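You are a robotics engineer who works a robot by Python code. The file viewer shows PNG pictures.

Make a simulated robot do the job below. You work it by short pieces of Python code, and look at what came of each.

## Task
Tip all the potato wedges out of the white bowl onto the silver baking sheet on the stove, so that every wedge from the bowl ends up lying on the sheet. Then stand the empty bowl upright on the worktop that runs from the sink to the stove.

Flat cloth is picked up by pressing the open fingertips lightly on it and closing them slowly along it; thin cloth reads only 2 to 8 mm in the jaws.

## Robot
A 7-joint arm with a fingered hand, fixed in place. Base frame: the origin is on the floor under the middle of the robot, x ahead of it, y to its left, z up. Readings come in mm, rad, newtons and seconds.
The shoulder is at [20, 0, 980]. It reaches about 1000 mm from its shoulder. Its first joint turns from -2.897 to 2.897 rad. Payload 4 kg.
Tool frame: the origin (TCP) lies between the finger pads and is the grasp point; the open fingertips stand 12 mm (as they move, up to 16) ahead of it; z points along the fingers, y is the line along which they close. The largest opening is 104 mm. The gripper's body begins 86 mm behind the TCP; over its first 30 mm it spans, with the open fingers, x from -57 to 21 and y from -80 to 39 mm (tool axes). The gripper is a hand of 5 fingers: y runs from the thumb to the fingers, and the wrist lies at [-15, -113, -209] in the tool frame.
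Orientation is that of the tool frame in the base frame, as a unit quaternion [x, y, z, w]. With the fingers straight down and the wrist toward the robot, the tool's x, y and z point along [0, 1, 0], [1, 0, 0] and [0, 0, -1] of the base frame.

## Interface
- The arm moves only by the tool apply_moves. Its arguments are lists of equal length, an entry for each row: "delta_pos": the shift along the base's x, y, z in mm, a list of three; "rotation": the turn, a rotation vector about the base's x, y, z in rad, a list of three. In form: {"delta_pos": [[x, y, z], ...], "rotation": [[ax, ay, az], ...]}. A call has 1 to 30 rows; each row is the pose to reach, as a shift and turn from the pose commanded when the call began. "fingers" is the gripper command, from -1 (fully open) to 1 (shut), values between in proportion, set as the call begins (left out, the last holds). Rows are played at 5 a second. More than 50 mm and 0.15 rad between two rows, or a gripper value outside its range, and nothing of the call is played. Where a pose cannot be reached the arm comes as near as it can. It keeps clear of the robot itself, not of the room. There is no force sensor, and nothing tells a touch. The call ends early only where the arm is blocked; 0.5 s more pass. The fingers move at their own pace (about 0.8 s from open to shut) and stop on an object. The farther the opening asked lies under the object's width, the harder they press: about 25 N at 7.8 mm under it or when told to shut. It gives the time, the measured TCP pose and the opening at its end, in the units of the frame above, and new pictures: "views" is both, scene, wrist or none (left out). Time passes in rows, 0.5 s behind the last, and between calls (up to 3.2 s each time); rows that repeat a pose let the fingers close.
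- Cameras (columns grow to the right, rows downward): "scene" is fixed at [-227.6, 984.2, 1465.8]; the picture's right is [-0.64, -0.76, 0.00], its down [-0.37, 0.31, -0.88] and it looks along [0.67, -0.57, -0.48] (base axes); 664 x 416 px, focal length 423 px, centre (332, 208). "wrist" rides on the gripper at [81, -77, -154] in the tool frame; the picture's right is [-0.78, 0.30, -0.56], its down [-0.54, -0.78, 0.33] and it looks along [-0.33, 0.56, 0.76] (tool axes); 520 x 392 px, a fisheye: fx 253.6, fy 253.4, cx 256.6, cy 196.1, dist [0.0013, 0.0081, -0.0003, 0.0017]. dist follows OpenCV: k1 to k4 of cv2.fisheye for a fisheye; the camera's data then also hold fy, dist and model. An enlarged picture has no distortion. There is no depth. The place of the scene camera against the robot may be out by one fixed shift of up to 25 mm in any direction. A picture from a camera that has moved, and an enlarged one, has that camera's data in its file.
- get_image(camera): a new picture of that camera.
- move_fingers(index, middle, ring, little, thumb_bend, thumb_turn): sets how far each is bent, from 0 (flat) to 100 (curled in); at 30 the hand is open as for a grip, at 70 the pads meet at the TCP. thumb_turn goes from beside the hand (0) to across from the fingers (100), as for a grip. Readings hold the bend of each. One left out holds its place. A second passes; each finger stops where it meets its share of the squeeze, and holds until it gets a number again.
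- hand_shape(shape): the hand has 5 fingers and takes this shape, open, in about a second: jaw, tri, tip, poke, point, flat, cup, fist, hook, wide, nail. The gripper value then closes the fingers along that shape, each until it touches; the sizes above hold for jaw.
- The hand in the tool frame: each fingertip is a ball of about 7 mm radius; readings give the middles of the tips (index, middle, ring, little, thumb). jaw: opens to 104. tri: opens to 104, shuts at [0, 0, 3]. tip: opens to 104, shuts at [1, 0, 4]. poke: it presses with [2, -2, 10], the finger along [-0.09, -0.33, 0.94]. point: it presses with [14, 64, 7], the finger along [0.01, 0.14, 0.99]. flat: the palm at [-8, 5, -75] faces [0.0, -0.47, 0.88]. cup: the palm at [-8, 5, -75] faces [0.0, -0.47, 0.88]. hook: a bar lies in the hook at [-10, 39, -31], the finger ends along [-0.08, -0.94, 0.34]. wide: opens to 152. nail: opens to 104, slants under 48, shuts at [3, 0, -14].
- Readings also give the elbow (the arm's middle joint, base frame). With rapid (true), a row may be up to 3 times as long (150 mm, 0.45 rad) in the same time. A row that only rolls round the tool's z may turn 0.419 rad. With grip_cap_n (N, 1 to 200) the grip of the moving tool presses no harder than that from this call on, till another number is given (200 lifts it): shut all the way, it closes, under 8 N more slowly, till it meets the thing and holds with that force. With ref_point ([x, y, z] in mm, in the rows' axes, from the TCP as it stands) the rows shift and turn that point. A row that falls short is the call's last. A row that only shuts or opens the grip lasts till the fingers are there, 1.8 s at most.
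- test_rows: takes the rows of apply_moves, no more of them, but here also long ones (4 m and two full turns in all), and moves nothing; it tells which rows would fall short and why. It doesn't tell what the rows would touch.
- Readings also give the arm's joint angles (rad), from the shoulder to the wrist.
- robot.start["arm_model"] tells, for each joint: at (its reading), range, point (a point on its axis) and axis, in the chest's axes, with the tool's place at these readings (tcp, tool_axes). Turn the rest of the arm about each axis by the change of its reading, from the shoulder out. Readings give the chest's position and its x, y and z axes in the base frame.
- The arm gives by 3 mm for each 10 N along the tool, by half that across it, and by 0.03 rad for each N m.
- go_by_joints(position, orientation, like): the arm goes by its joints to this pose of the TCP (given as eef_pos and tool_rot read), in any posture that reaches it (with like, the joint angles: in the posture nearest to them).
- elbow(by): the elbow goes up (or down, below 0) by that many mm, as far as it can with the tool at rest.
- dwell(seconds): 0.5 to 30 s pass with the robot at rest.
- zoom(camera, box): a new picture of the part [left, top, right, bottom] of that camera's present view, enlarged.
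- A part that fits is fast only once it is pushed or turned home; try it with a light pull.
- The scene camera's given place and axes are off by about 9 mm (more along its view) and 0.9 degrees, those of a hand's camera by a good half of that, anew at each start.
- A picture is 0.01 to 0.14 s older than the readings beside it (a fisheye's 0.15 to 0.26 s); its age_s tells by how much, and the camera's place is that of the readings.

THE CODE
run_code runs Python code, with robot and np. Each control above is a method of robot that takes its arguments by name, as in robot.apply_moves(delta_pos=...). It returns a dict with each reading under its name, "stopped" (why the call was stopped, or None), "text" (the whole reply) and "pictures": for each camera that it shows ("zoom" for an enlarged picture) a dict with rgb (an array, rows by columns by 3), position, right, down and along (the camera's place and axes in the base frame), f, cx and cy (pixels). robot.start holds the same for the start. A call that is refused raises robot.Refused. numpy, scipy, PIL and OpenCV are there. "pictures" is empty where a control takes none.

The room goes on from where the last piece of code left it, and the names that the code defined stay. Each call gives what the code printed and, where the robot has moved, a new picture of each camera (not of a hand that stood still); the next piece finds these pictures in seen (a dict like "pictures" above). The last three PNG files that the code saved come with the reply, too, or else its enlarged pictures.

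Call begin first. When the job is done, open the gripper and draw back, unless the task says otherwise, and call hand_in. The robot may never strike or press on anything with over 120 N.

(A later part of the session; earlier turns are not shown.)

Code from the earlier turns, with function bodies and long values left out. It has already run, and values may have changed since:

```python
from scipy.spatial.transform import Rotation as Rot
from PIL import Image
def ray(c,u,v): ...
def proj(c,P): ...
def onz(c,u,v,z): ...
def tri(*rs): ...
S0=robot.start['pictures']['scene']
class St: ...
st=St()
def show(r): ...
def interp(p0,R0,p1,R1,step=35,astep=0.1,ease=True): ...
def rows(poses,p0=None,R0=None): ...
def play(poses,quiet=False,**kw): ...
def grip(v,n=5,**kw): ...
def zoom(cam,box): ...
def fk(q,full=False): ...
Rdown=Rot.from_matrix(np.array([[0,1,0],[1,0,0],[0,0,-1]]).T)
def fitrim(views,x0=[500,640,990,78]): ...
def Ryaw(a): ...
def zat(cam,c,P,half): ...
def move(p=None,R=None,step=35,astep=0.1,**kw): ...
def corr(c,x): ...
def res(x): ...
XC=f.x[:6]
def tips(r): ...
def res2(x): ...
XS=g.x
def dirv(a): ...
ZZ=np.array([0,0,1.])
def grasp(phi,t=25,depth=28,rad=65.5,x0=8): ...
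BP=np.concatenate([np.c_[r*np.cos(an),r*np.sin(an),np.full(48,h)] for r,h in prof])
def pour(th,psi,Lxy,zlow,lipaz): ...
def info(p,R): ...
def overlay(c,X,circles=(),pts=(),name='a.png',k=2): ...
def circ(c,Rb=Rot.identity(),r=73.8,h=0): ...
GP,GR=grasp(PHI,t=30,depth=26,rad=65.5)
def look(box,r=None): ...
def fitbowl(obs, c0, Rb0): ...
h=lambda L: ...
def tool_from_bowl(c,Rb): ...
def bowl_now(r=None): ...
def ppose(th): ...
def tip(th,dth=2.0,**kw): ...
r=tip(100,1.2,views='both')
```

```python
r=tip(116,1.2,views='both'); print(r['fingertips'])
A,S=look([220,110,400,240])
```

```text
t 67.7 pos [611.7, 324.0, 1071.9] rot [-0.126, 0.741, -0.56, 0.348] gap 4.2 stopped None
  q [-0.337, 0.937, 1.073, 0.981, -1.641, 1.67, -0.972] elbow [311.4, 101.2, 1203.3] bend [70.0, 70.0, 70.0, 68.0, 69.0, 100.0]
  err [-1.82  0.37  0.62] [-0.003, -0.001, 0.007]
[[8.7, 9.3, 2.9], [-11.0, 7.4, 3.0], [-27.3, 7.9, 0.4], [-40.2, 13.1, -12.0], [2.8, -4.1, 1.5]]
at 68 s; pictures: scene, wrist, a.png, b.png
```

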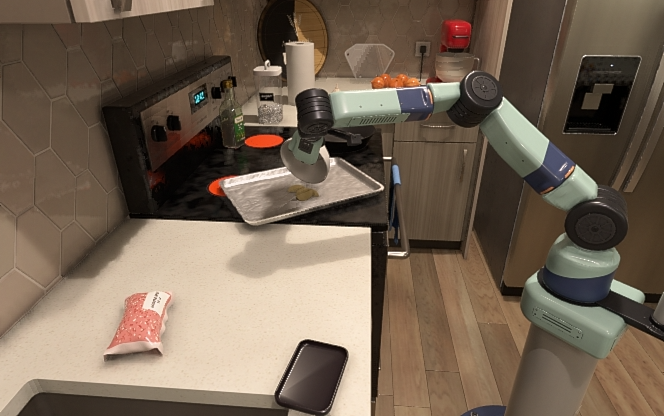

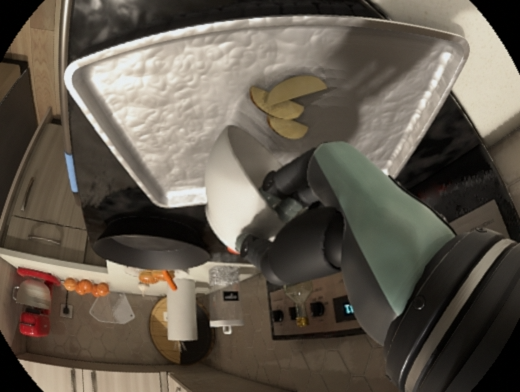

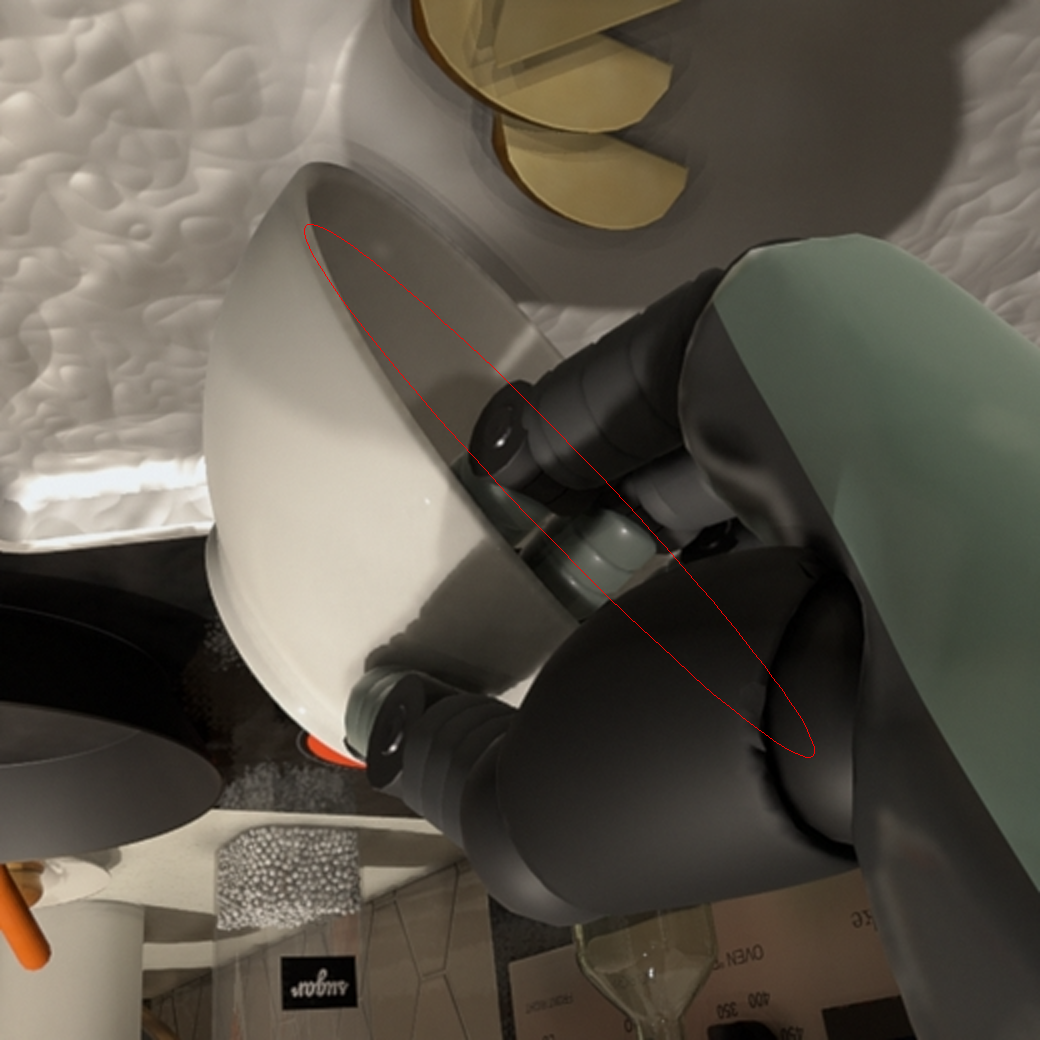

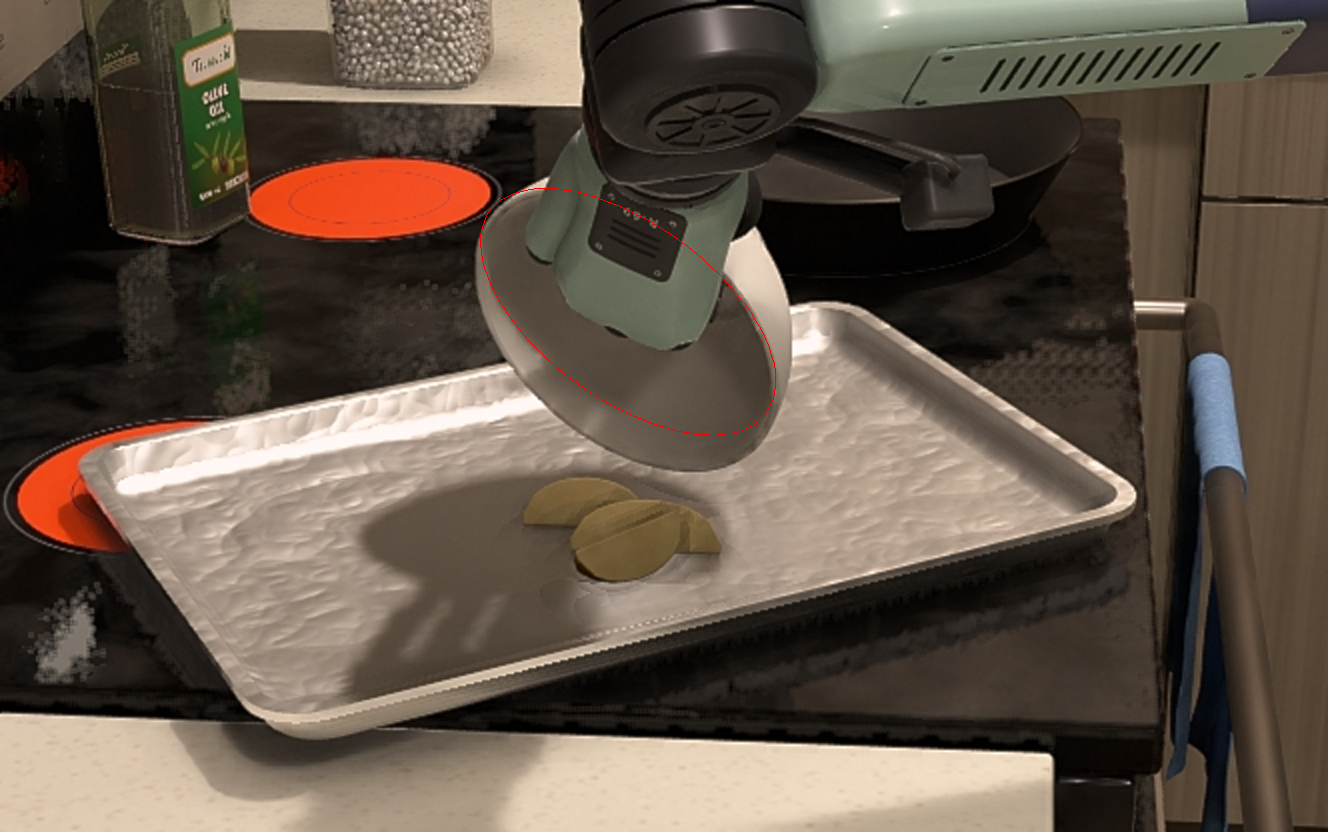

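```python
Wp=zoom('wrist',[235,55,340,160])
r=move(st.p+[0,0,35],step=8)
def ppose2(th):
    p,R=ppose(th); return p+[0,0,np.interp(th,[12,70],[5,35])],R
ts=np.linspace(116,65,22)[1:]
r=play([ppose2(t) for t in ts],views='both'); st.th=65; print(r['fingertips'])
A,S=look([220,110,400,240])
```

```text
t 69.6 pos [613.6, 323.4, 1105.4] rot [-0.125, 0.742, -0.559, 0.348] gap 4.4 stopped None
  q [-0.36, 0.92, 1.091, 0.901, -1.646, 1.703, -1.049] elbow [300.7, 106.2, 1212.2] bend [70.0, 70.0, 70.0, 68.0, 69.0, 100.0]
  err [ 0.08 -0.23 -0.88] [0.001, -0.001, 0.006]
t 74.3 pos [636.9, 246.3, 1086.5] rot [-0.044, 0.945, -0.186, 0.264] gap 4.9 stopped None
  q [0.258, 0.956, 1.588, 1.1, -1.182, 1.332, -0.911] elbow [320.7, -79.5, 1198.1] bend [69.0, 70.0, 70.0, 68.0, 70.0, 100.0]
  err [-1.69 -0.18 -0.38] [-0.002, -0.001, -0.001]
[[2.7, 9.4, 2.8], [-9.8, 7.5, 2.8], [-26.1, 7.4, 0.6], [-43.2, 11.8, -12.2], [0.1, -3.6, 0.9]]
at 74 s; pictures: scene, wrist, a.png, b.png
```

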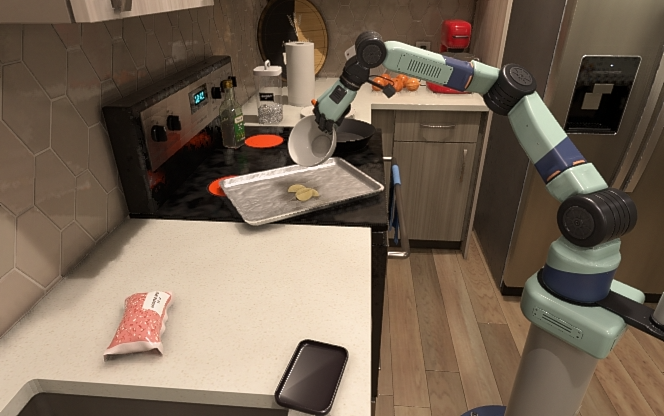

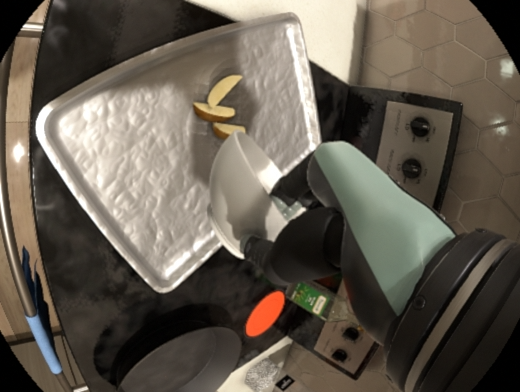

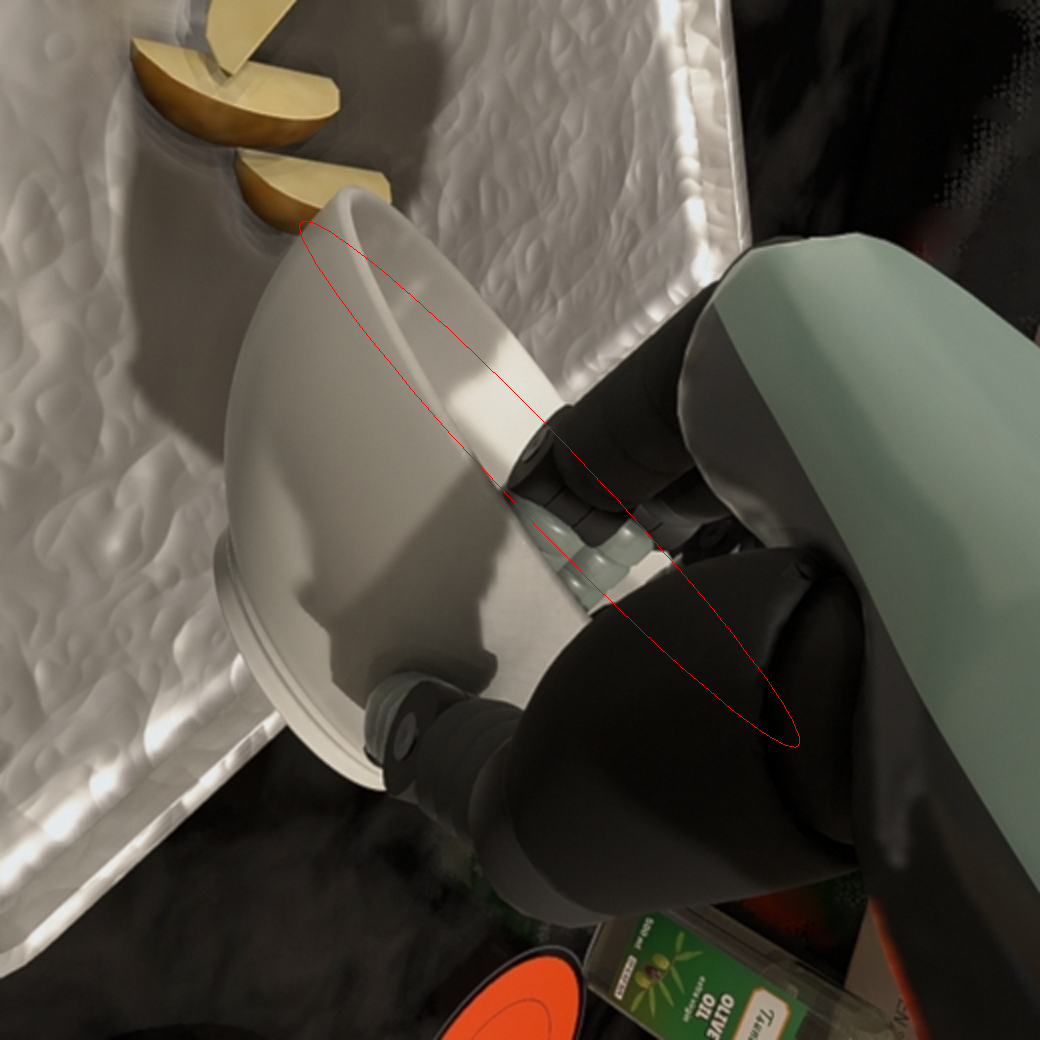

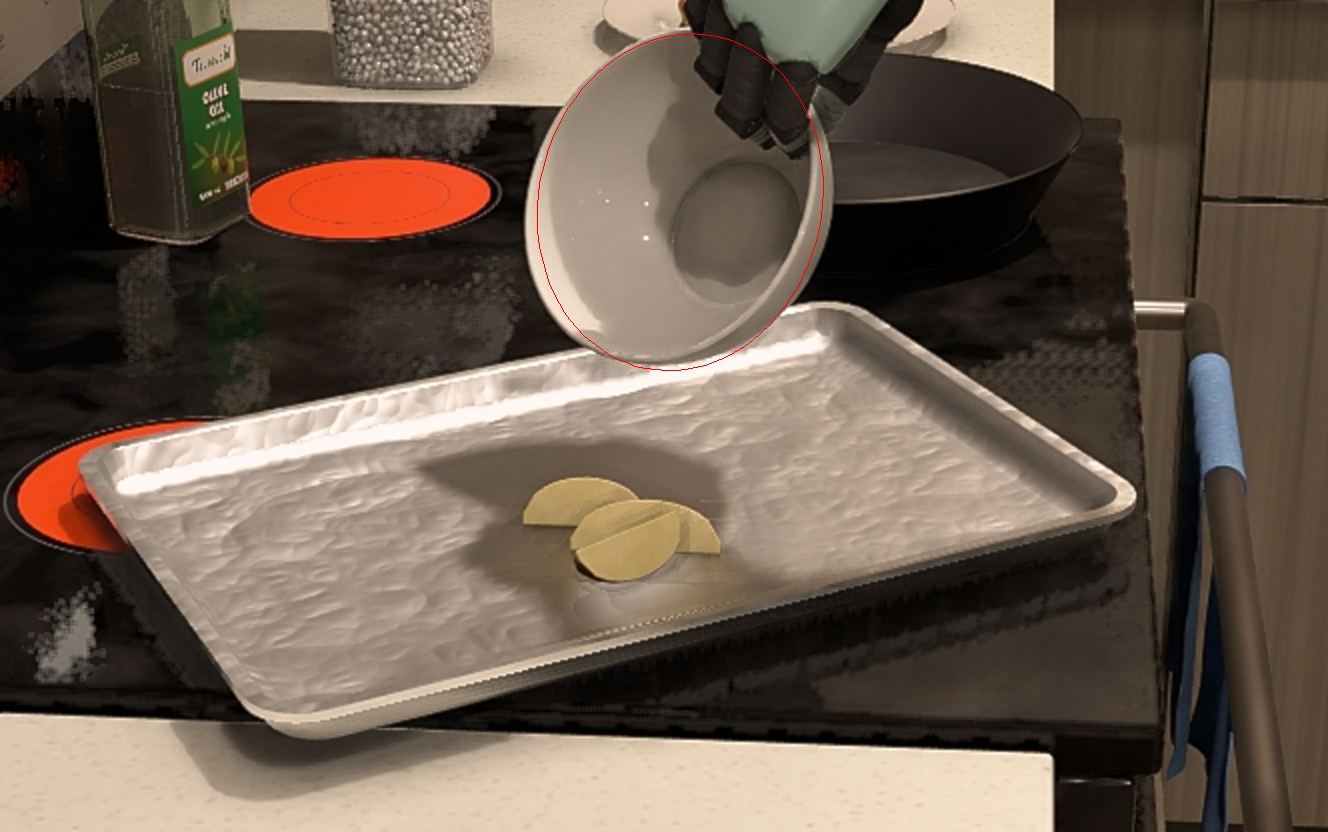

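```python
ts=np.linspace(65,12,22)[1:]
r=play([ppose2(t) for t in ts]); st.th=12; print(r['fingertips'])
OFF=np.array([-22,18,0.])
r=move(GP+OFF+[0,0,100],GR,step=20,astep=0.04); print(r['fingertips'])
r=move(GP+OFF+[0,0,45],GR,step=12,views='both'); print(r['fingertips'])
A,S=look([170,170,310,270])
```

```text
t 79.0 pos [652.0, 201.5, 1044.5] rot [0.046, 0.961, 0.241, 0.126] gap 4.3 stopped None
  q [0.602, 1.433, 1.923, 1.239, -0.827, 1.011, -0.976] elbow [330.8, -212.9, 1032.6] bend [70.0, 71.0, 70.0, 68.0, 69.0, 100.0]
  err [-1.31  0.31 -0.25] [-0.002, -0.003, 0.001]
[[10.4, 6.9, 2.6], [-10.3, 6.4, 1.9], [-26.1, 7.4, 0.6], [-39.3, 10.6, -12.1], [2.8, -6.2, 1.6]]
t 85.5 pos [432.7, 615.6, 1050.2] rot [0.29, 0.921, 0.246, 0.08] gap 3.5 stopped None
  q [-0.855, 0.504, 0.15, 1.44, -1.084, 0.063, 1.023] elbow [141.8, 137.1, 1312.0] bend [69.0, 71.0, 70.0, 69.0, 69.0, 100.0]
  err [-1.18  1.17 -1.8 ] [-0.003, -0.004, -0.0]
[[8.5, 8.5, 3.0], [-9.4, 6.2, 2.9], [-27.0, 6.0, 0.5], [-41.4, 9.8, -11.5], [1.5, -5.2, 2.0]]
t 87.4 pos [434.4, 613.7, 997.4] rot [0.29, 0.921, 0.246, 0.08] gap 3.5 stopped None
  q [-1.23, 0.59, -0.391, 1.504, -0.911, -0.171, 1.075] elbow [89.5, 200.7, 1294.3] bend [69.0, 71.0, 70.0, 69.0, 69.0, 100.0]
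  err [ 0.52 -0.73  0.4 ] [-0.003, -0.004, -0.0]
[[8.5, 8.5, 3.0], [-9.4, 6.2, 2.9], [-27.0, 6.0, 0.5], [-40.7, 10.7, -11.8], [1.5, -5.2, 2.0]]
at 87 s; pictures: scene, wrist, a.png, b.png
```

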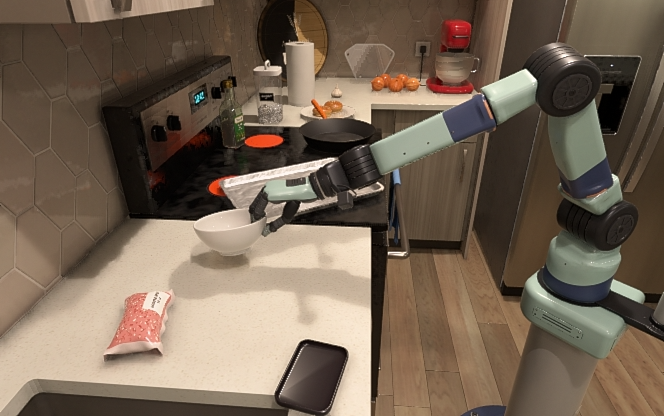

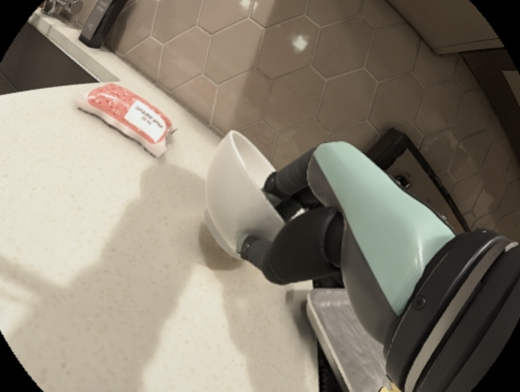

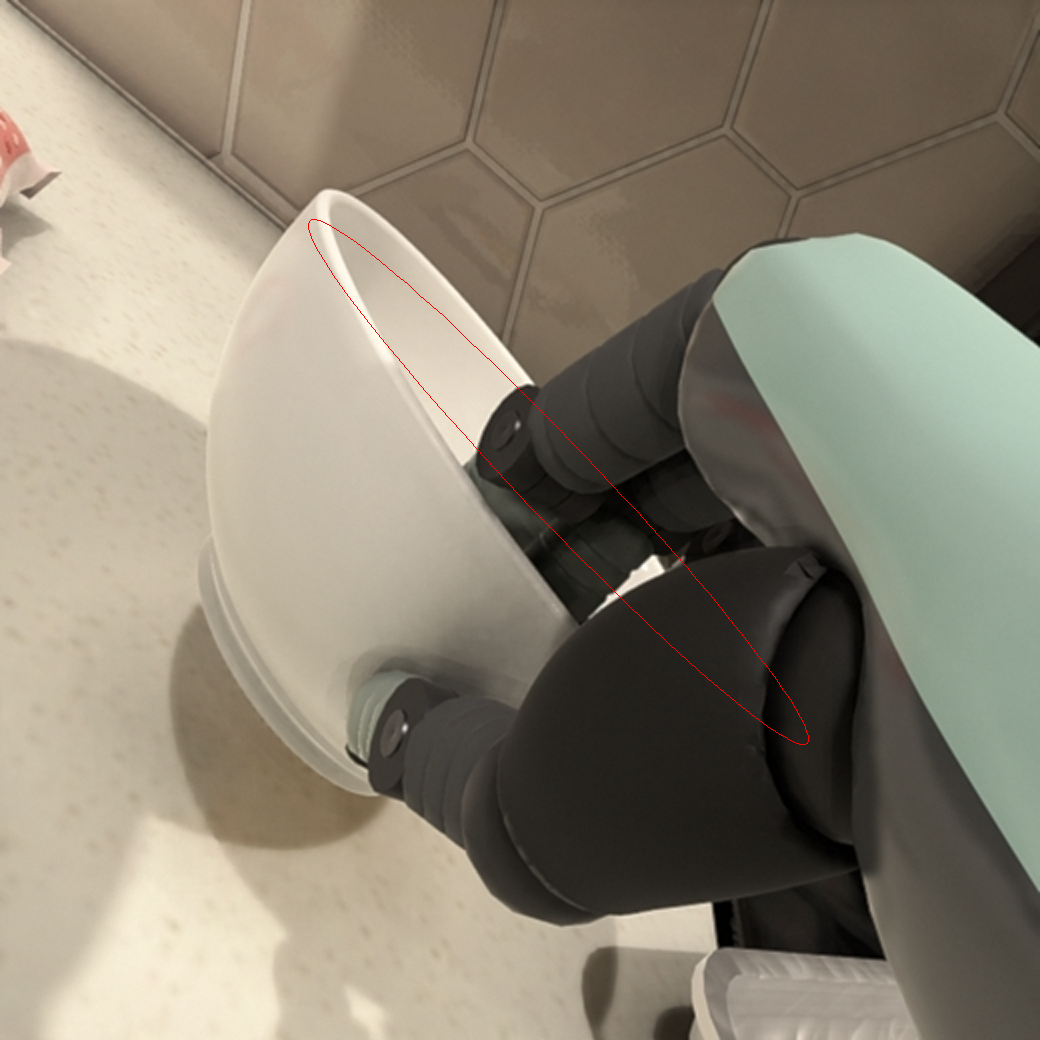

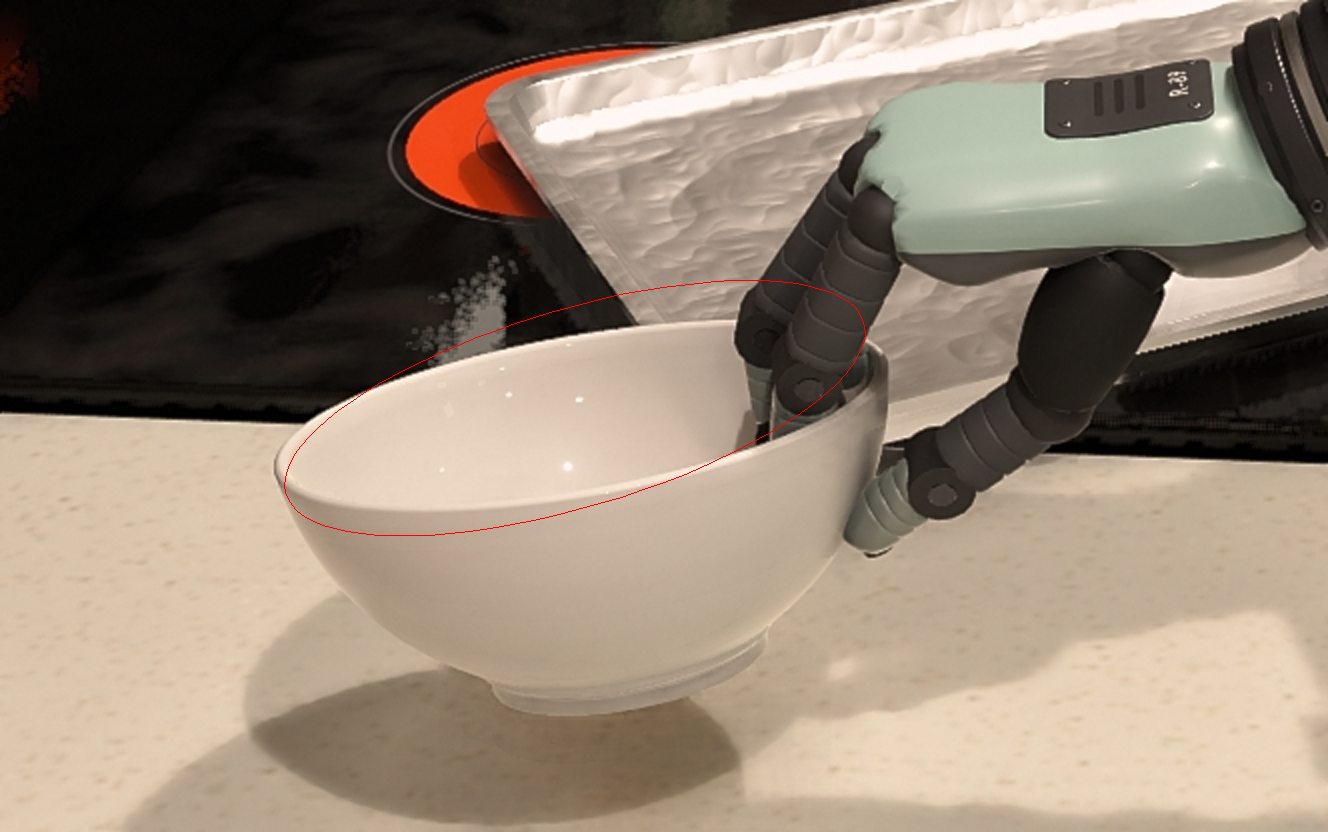

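```python
c0,Rb0=bowl_now()
cB2,RB2,e=fitbowl([(corr(A,XC),h([(330,194),(327,230),(345,280),(388,358),(425,415),(460,468),(520,548),(570,610),(370,218),(420,263),(480,325),(528,383)])),
                 (corr(S,XS),h([(279,465),(300,431),(380,386),(480,356),(600,332),(720,323),(310,498),(400,513),(500,509),(600,494),(700,467),(790,437),(850,402),(883,365)]))],c0,Rb0)
print(cB2,RB2.apply(ZZ),np.degrees(np.arccos(RB2.apply(ZZ)[2])),e.round(1)); print('lowest',(cB2+RB2.apply(BP))[:,2].min())
Rn=Rot.from_quat(st.last['tool_rot']); pn=np.array(st.last['eef_pos'])
cT=Rn.inv().apply(cB2-pn); RT=Rn.inv()*RB2
overlay(S,XS,[circ(cB2,RB2),circ(cB2,RB2,34,-70)],[],'b.png')
up=RB2.apply(ZZ); ax=np.cross(up,ZZ); Rlev=Rot.from_rotvec(ax/np.linalg.norm(ax)*np.arccos(up[2]))*RB2
for zz in (1005,978):
    p,R=tool_from_bowl(np.array([480,665,zz]),Rlev); print(info(p,R),R.as_matrix().round(2).tolist())
print(robot.test_rows(**rows([tool_from_bowl(np.array([480,665,zz]),Rlev) for zz in (1005,990,976)]))['text'])
```

```text
[ 484.91  658.01 1012.31] [ 0.22 -0.05  0.97] 13.07578467534822 [-0.1 -0.8 -0.2 -0.2 -0.3 -0.1 -0.3 -0.4 -0.5 -0.4  0.  -0.   0.7  0.9  0.9  0.  -0.3 -0.9  0.4  0.5  0.5  0.5 -0.2  0.4  0.2  1.9 -0.1 -0.  -0. ]
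lowest 936.6650352099352
tcp [434. 620. 981.] wrist [ 304.  451. 1088.] d 544 cam [ 267.  553. 1044.] [[-0.79, 0.38, 0.48], [0.57, 0.74, 0.37], [-0.21, 0.56, -0.8]]
tcp [434. 620. 954.] wrist [ 304.  451. 1061.] d 539 cam [ 267.  553. 1017.] [[-0.79, 0.38, 0.48], [0.57, 0.74, 0.37], [-0.21, 0.56, -0.8]]
every row is in reach
fingertips at the last pose, as now bent (base frame): [[431.0, 632.0, 953.0], [445.0, 619.0, 956.0], [457.0, 608.0, 962.0], [463.0, 599.0, 977.0], [430.0, 617.0, 947.0]]
at 87 s; pictures: scene, wrist, b.png
```

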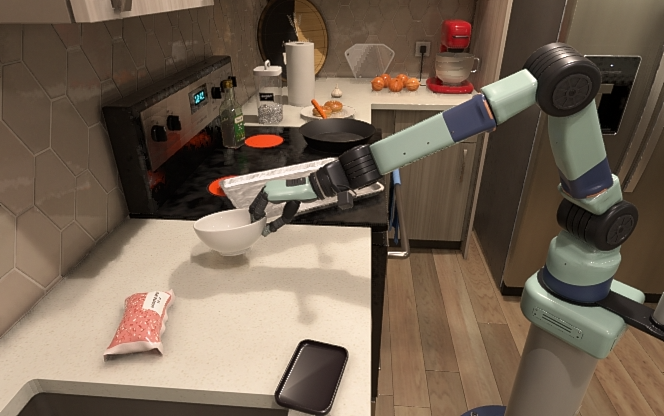

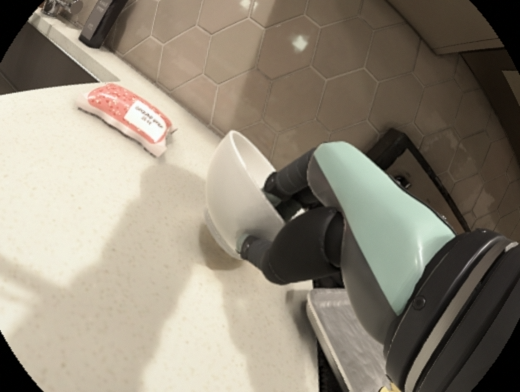

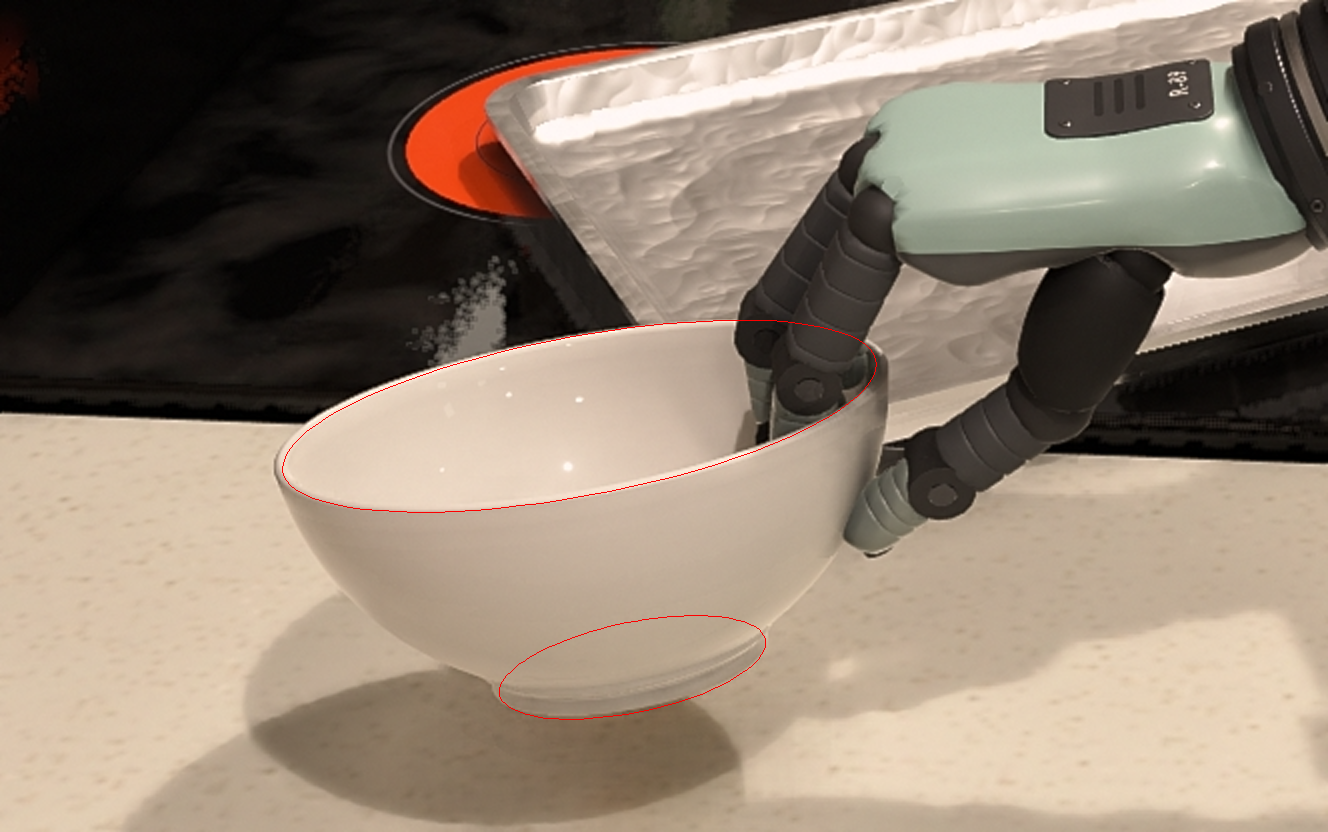

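```python
PL=np.array([480,665,978.])
r=move(*tool_from_bowl(PL+[0,0,25],Rlev),step=6,astep=0.03)
r=move(*tool_from_bowl(PL+[0,0,6],Rlev),step=4)
r=move(*tool_from_bowl(PL+[0,0,-1],Rlev),step=1.5,views='both'); print(r['fingertips'])
A,S=look([170,185,310,285]); overlay(S,XS,[circ(PL),circ(PL,Rot.identity(),34,-70)],[],'b.png')
```

```text
t 90.7 pos [434.1, 618.6, 978.8] rot [0.257, 0.913, 0.253, 0.191] gap 3.9 stopped None
  q [-1.583, 0.771, -0.864, 1.548, -0.524, -0.318, 0.81] elbow [14.8, 265.4, 1252.5] bend [70.0, 71.0, 70.0, 69.0, 69.0, 100.0]
  err [ 0.29 -1.16 -0.6 ] [-0.005, -0.003, 0.002]
t 92.5 pos [434.6, 618.9, 961.2] rot [0.257, 0.913, 0.253, 0.191] gap 3.9 stopped None
  q [-1.602, 0.82, -0.899, 1.564, -0.478, -0.356, 0.812] elbow [11.6, 278.1, 1237.4] bend [70.0, 71.0, 70.0, 69.0, 69.0, 100.0]
  err [ 0.79 -0.86  0.8 ] [-0.005, -0.003, 0.002]
t 94.3 pos [433.6, 619.1, 954.4] rot [0.258, 0.913, 0.253, 0.191] gap 4.1 stopped None
  q [-1.607, 0.836, -0.904, 1.567, -0.457, -0.37, 0.805] elbow [7.0, 281.6, 1234.6] bend [70.0, 71.0, 70.0, 69.0, 69.0, 100.0]
  err [-0.21 -0.66  1.  ] [-0.005, -0.003, 0.0]
[[6.2, 8.6, 3.1], [-10.8, 4.8, 1.9], [-27.1, 5.3, 0.0], [-42.2, 10.2, -11.0], [2.4, -5.6, 1.7]]
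at 94 s; pictures: scene, wrist, a.png, b.png
```

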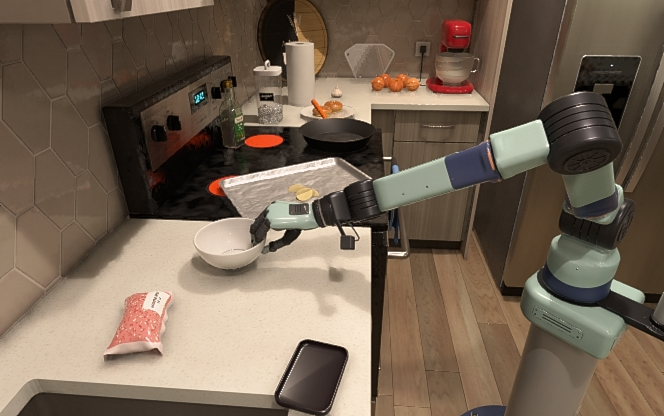

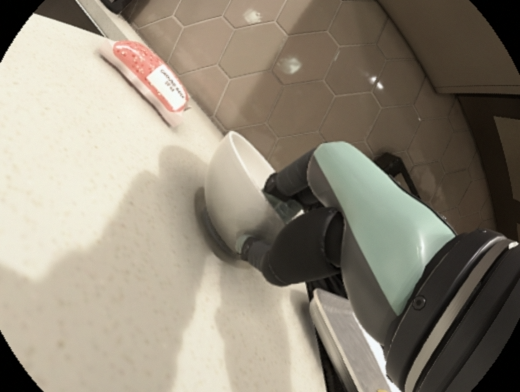

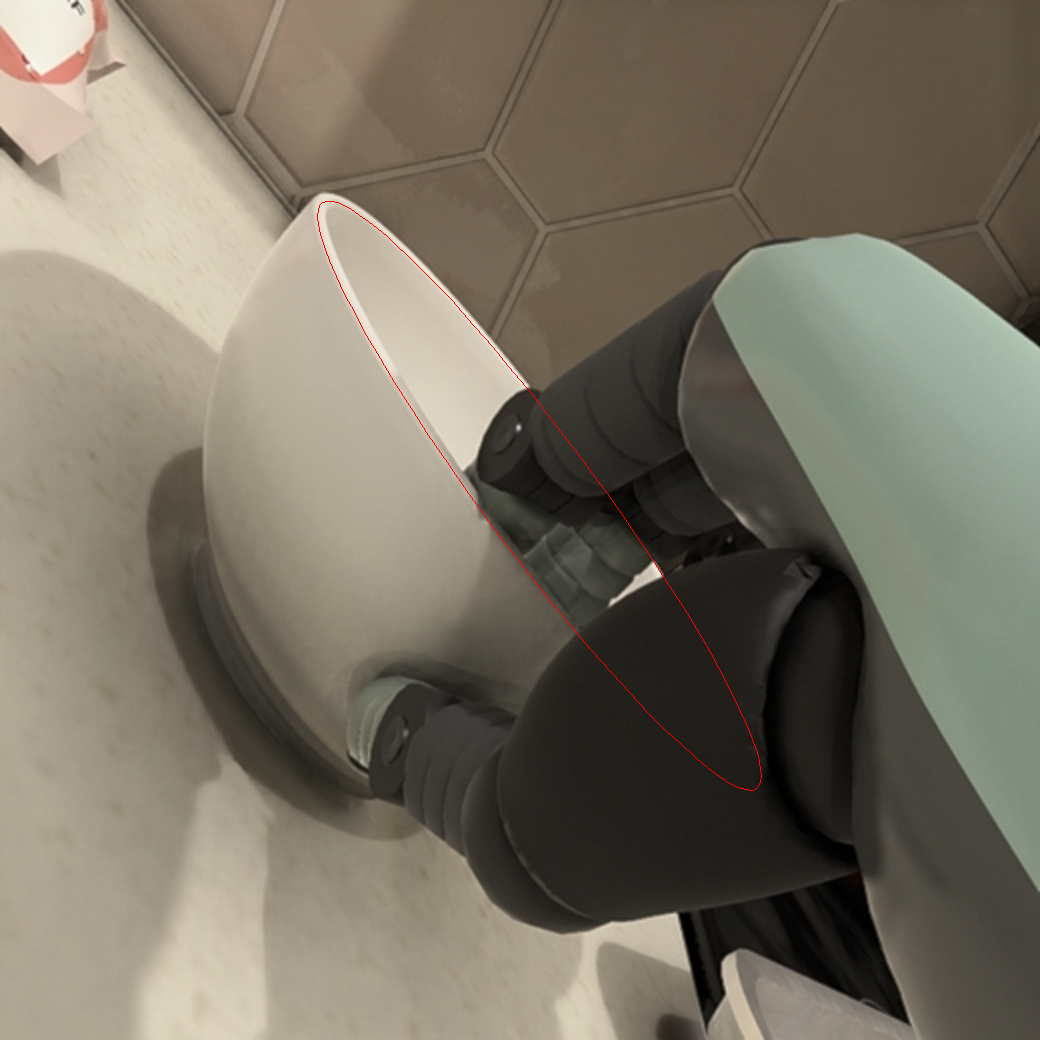

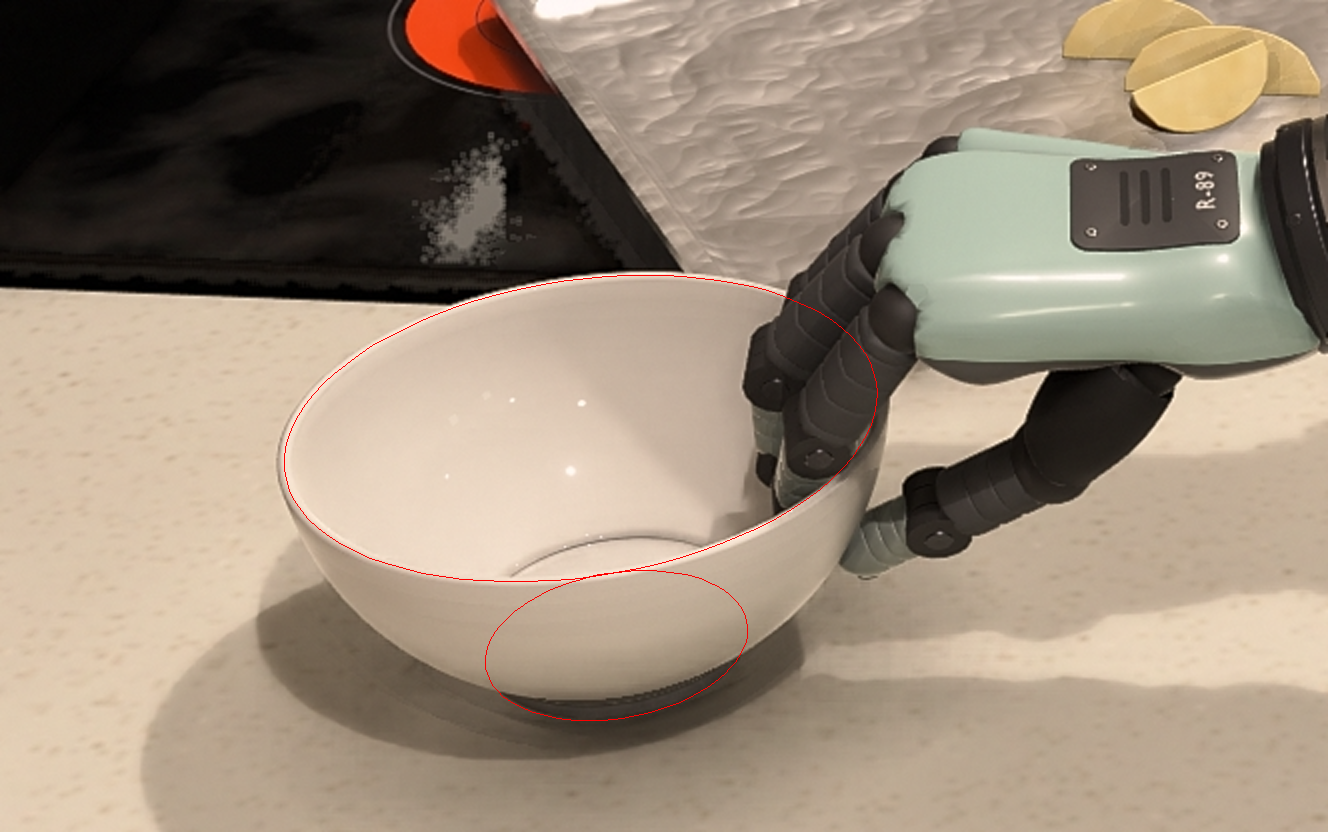

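```python
r=grip(0.8,n=3)
r=grip(0.6,n=3)
r=grip(0.25,n=4,views='both'); print(r['fingertips']); print(tips(r))
A,S=look([170,185,310,285]); overlay(S,XS,[circ(PL),circ(PL,Rot.identity(),34,-70)],[],'b.png')
```

```text
t 95.9 pos [433.8, 619.3, 954.2] rot [0.258, 0.912, 0.255, 0.192] gap 12.1 stopped None
  q [-1.613, 0.843, -0.913, 1.569, -0.445, -0.377, 0.801] elbow [7.2, 281.9, 1230.8] bend [68.0, 70.0, 69.0, 67.0, 65.0, 100.0]
  err [-0.01 -0.46  0.8 ] [-0.001, -0.006, 0.0]
t 96.9 pos [433.6, 619.2, 954.4] rot [0.257, 0.912, 0.255, 0.192] gap 17.7 stopped None
  q [-1.613, 0.841, -0.913, 1.569, -0.445, -0.377, 0.801] elbow [7.2, 281.9, 1230.8] bend [62.0, 63.0, 62.0, 62.0, 63.0, 100.0]
  err [-0.21 -0.56  1.  ] [-0.002, -0.007, 0.002]
t 98.5 pos [433.6, 619.2, 954.3] rot [0.257, 0.912, 0.255, 0.192] gap 36.0 stopped None
  q [-1.613, 0.841, -0.913, 1.569, -0.445, -0.377, 0.801] elbow [7.2, 281.9, 1230.8] bend [55.0, 55.0, 55.0, 55.0, 56.0, 100.0]
  err [-0.21 -0.56  0.9 ] [-0.002, -0.007, 0.002]
[[6.8, 25.4, 4.1], [-11.5, 27.0, 4.5], [-26.7, 26.7, -0.1], [-41.6, 28.7, -12.3], [0.1, -27.3, 2.8]]
[[439.6  643.3  963.87]
 [454.91 634.25 968.47]
 [464.66 623.73 975.29]
 [471.36 612.28 989.4 ]
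 [424.74 600.14 936.65]]
at 99 s; pictures: scene, wrist, a.png, b.png
```

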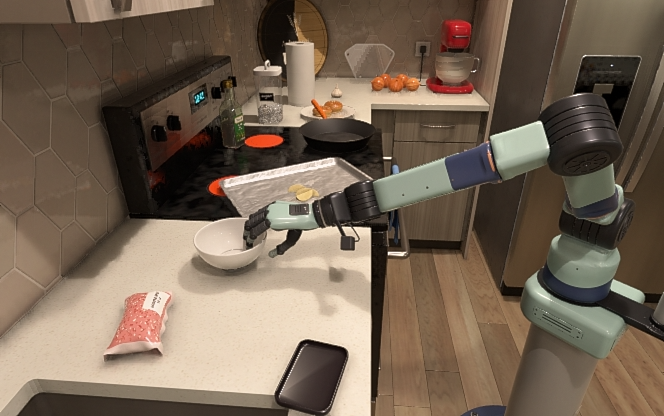

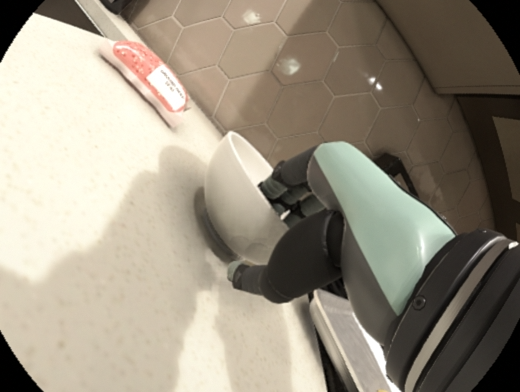

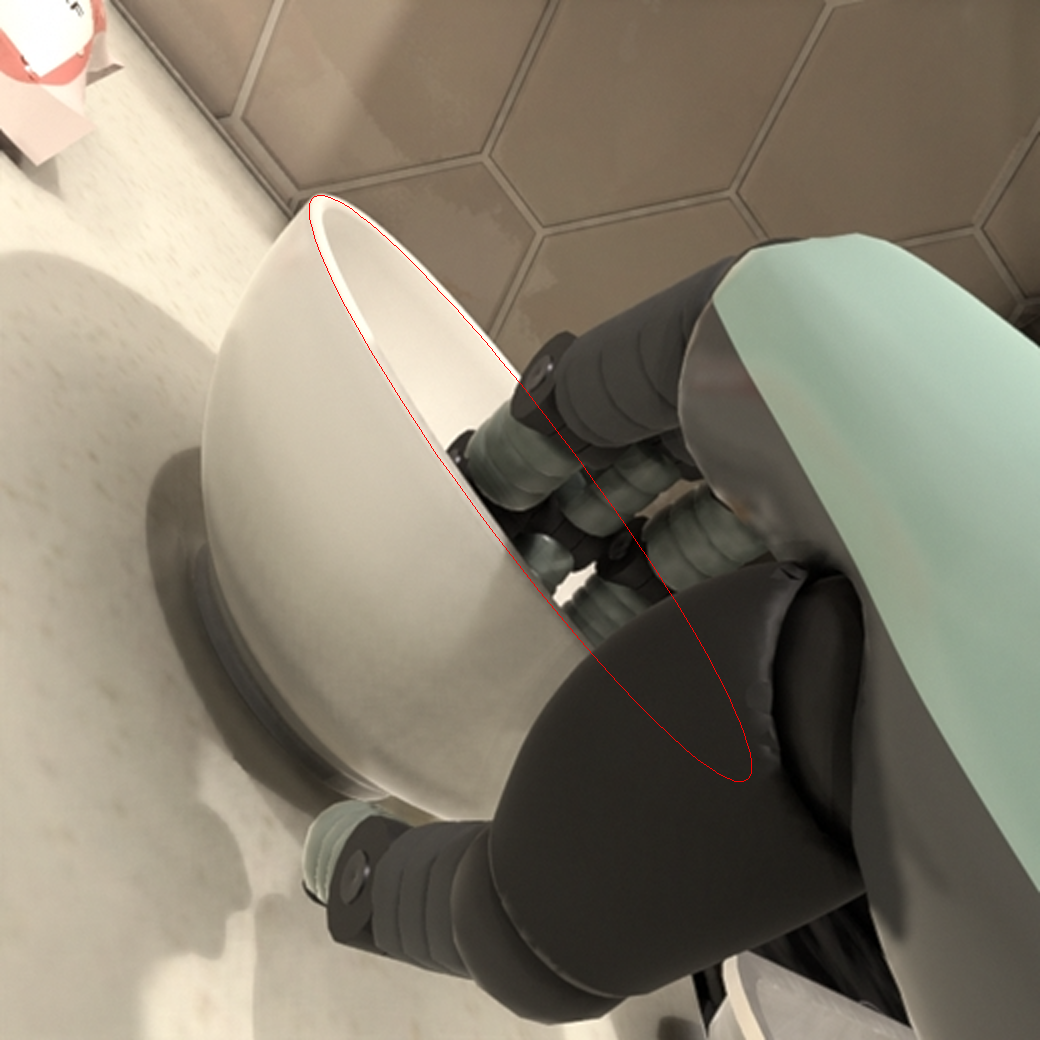

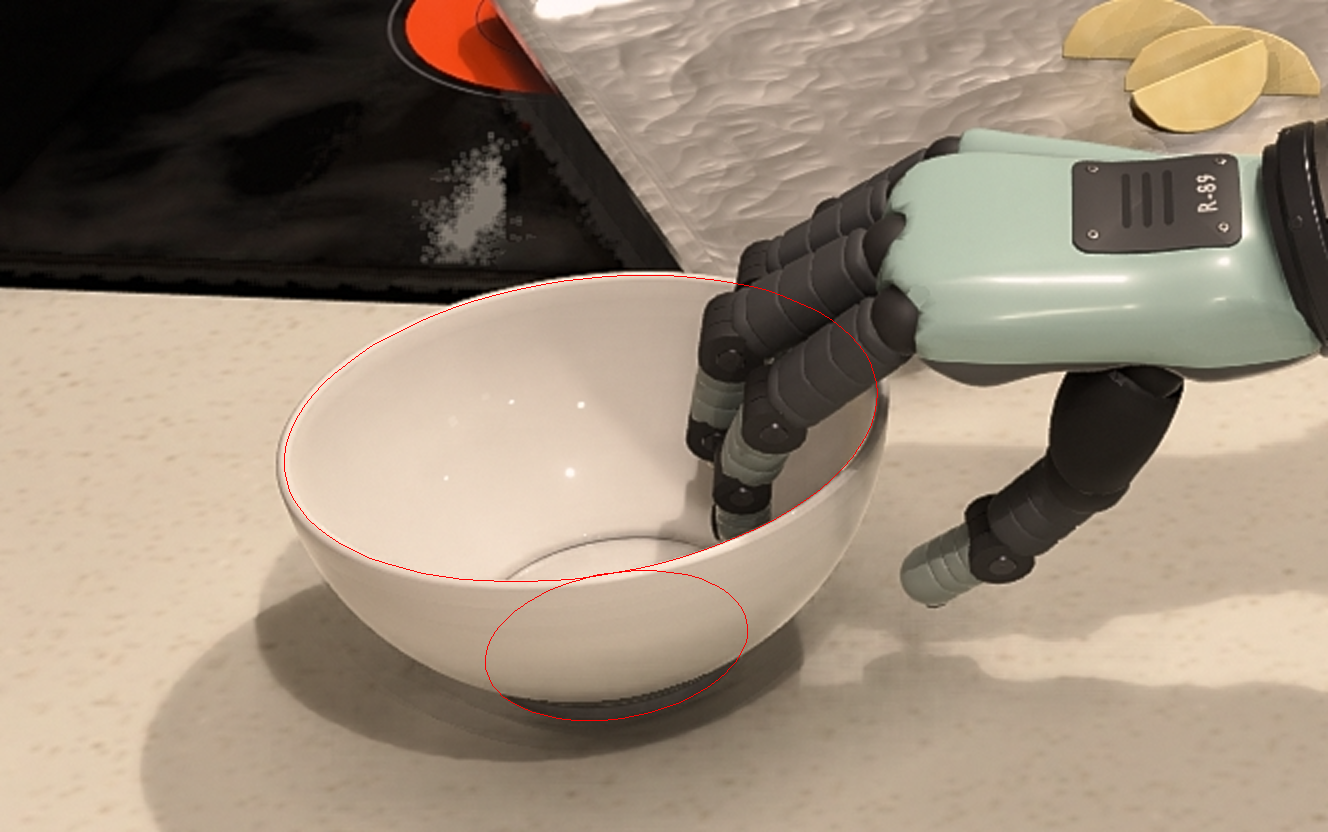

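```python
e=dirv(225)
r=move(st.p+e*22+ZZ*65,step=10)
r=move(st.p+e*30+ZZ*80,step=20)
r=move([520,300,1150],Ryaw(25)*Rdown,fingers=-1,views='both'); W9=r['pictures']['wrist']
F1=zat('wrist',W9,np.array([630,370,930.]),45)
F2=zoom('scene',[270,170,340,215])
```

```text
t 100.9 pos [418.7, 604.3, 1018.3] rot [0.257, 0.912, 0.255, 0.193] gap 36.0 stopped None
  q [-1.627, 0.66, -0.873, 1.595, -0.588, -0.265, 0.808] elbow [7.6, 233.4, 1280.1] bend [55.0, 55.0, 55.0, 55.0, 56.0, 100.0]
  err [ 0.45  0.09 -0.1 ] [-0.002, -0.008, 0.001]
t 102.8 pos [396.2, 582.4, 1098.7] rot [0.257, 0.912, 0.255, 0.193] gap 35.8 stopped None
  q [-1.567, 0.408, -0.696, 1.595, -0.759, -0.065, 0.782] elbow [19.2, 147.9, 1329.3] bend [55.0, 55.0, 55.0, 55.0, 56.0, 100.0]
  err [-0.84 -0.59  0.3 ] [-0.002, -0.008, 0.001]
t 105.6 pos [518.6, 298.0, 1149.3] rot [0.536, 0.844, -0.002, 0.0] gap 103.9 stopped None
  q [-0.524, 0.234, 0.012, 1.311, -0.075, 0.958, 0.117] elbow [95.5, 41.4, 1348.2] bend [30.0, 30.0, 30.0, 32.0, 30.0, 97.0]
  err [-1.4 -2.  -0.7] [-0.003, 0.002, 0.003]
at 106 s; pictures: scene, wrist, 131_zoom.png, 132_zoom.png
```

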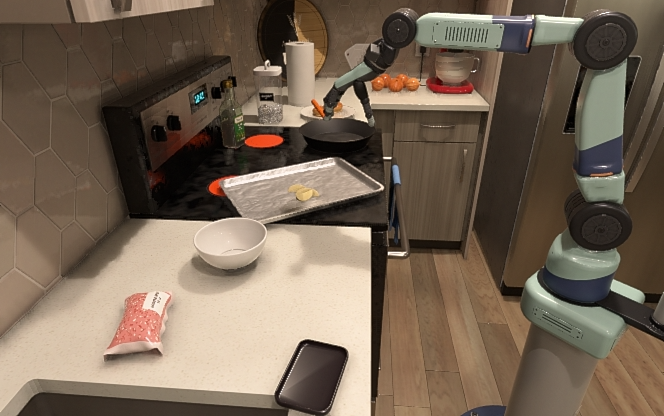

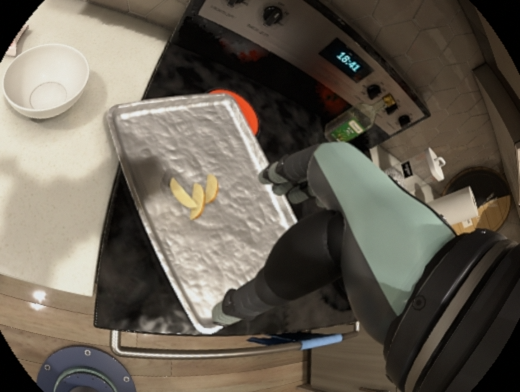

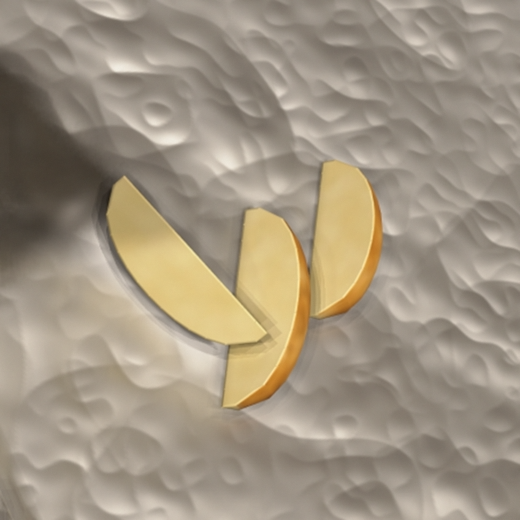

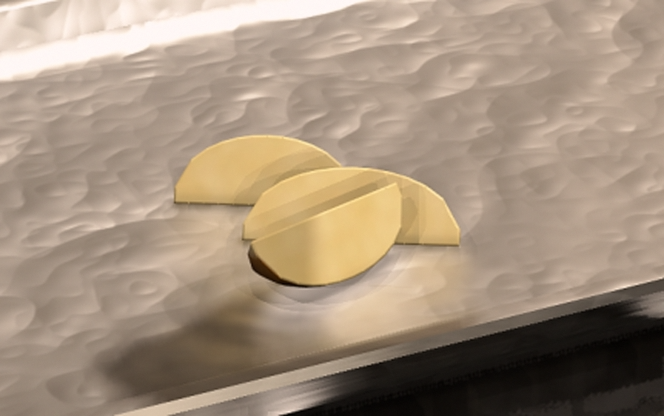

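```python
a=corr(F1,XC); b=corr(F2,XS)
P={}
for n,(p1,p2) in {'w3 endA':((125,176),(252,241)),'w3 endB':((269,335),(397,183)),'w2 endA':((245,211),(244,239)),'w2 endB':((222,406),(459,244)),'w1 end':((323,163),(175,202))}.items():
    P[n],e=tri(ray(a,*p1),ray(b,*p2)); print(n,P[n],e)
r=move([330,280,1200],Ryaw(25)*Rdown,views='both')
Wf=r['pictures']['wrist']; F3=zat('wrist',Wf,np.array([610,360,930.]),30)
Image.fromarray(np.hstack([S0['rgb'],r['pictures']['scene']['rgb']])).save('cmp.png'); Image.fromarray(F3['rgb']).resize((1040,1040)).save('a.png')
```

```text
w3 endA [595.12 410.99 943.43] [1.9, 1.9]
w3 endB [604.59 350.55 939.73] [2.1, 2.1]
w2 endA [632.69 387.97 922.32] [2.2, 2.2]
w2 endB [586.92 341.32 923.05] [2.0, 2.0]
w1 end [667.97 388.79 921.86] [2.4, 2.4]
t 107.9 pos [330.4, 279.1, 1199.1] rot [0.536, 0.844, -0.002, 0.001] gap 103.9 stopped None
  q [-0.63, -0.187, 0.133, 1.611, -0.194, 1.11, 0.361] elbow [-36.7, -44.8, 1355.2] bend [30.0, 30.0, 30.0, 32.0, 30.0, 97.0]
  err [ 0.4 -0.9 -0.9] [-0.004, 0.0, 0.003]
at 108 s; pictures: scene, wrist, cmp.png, a.png
```

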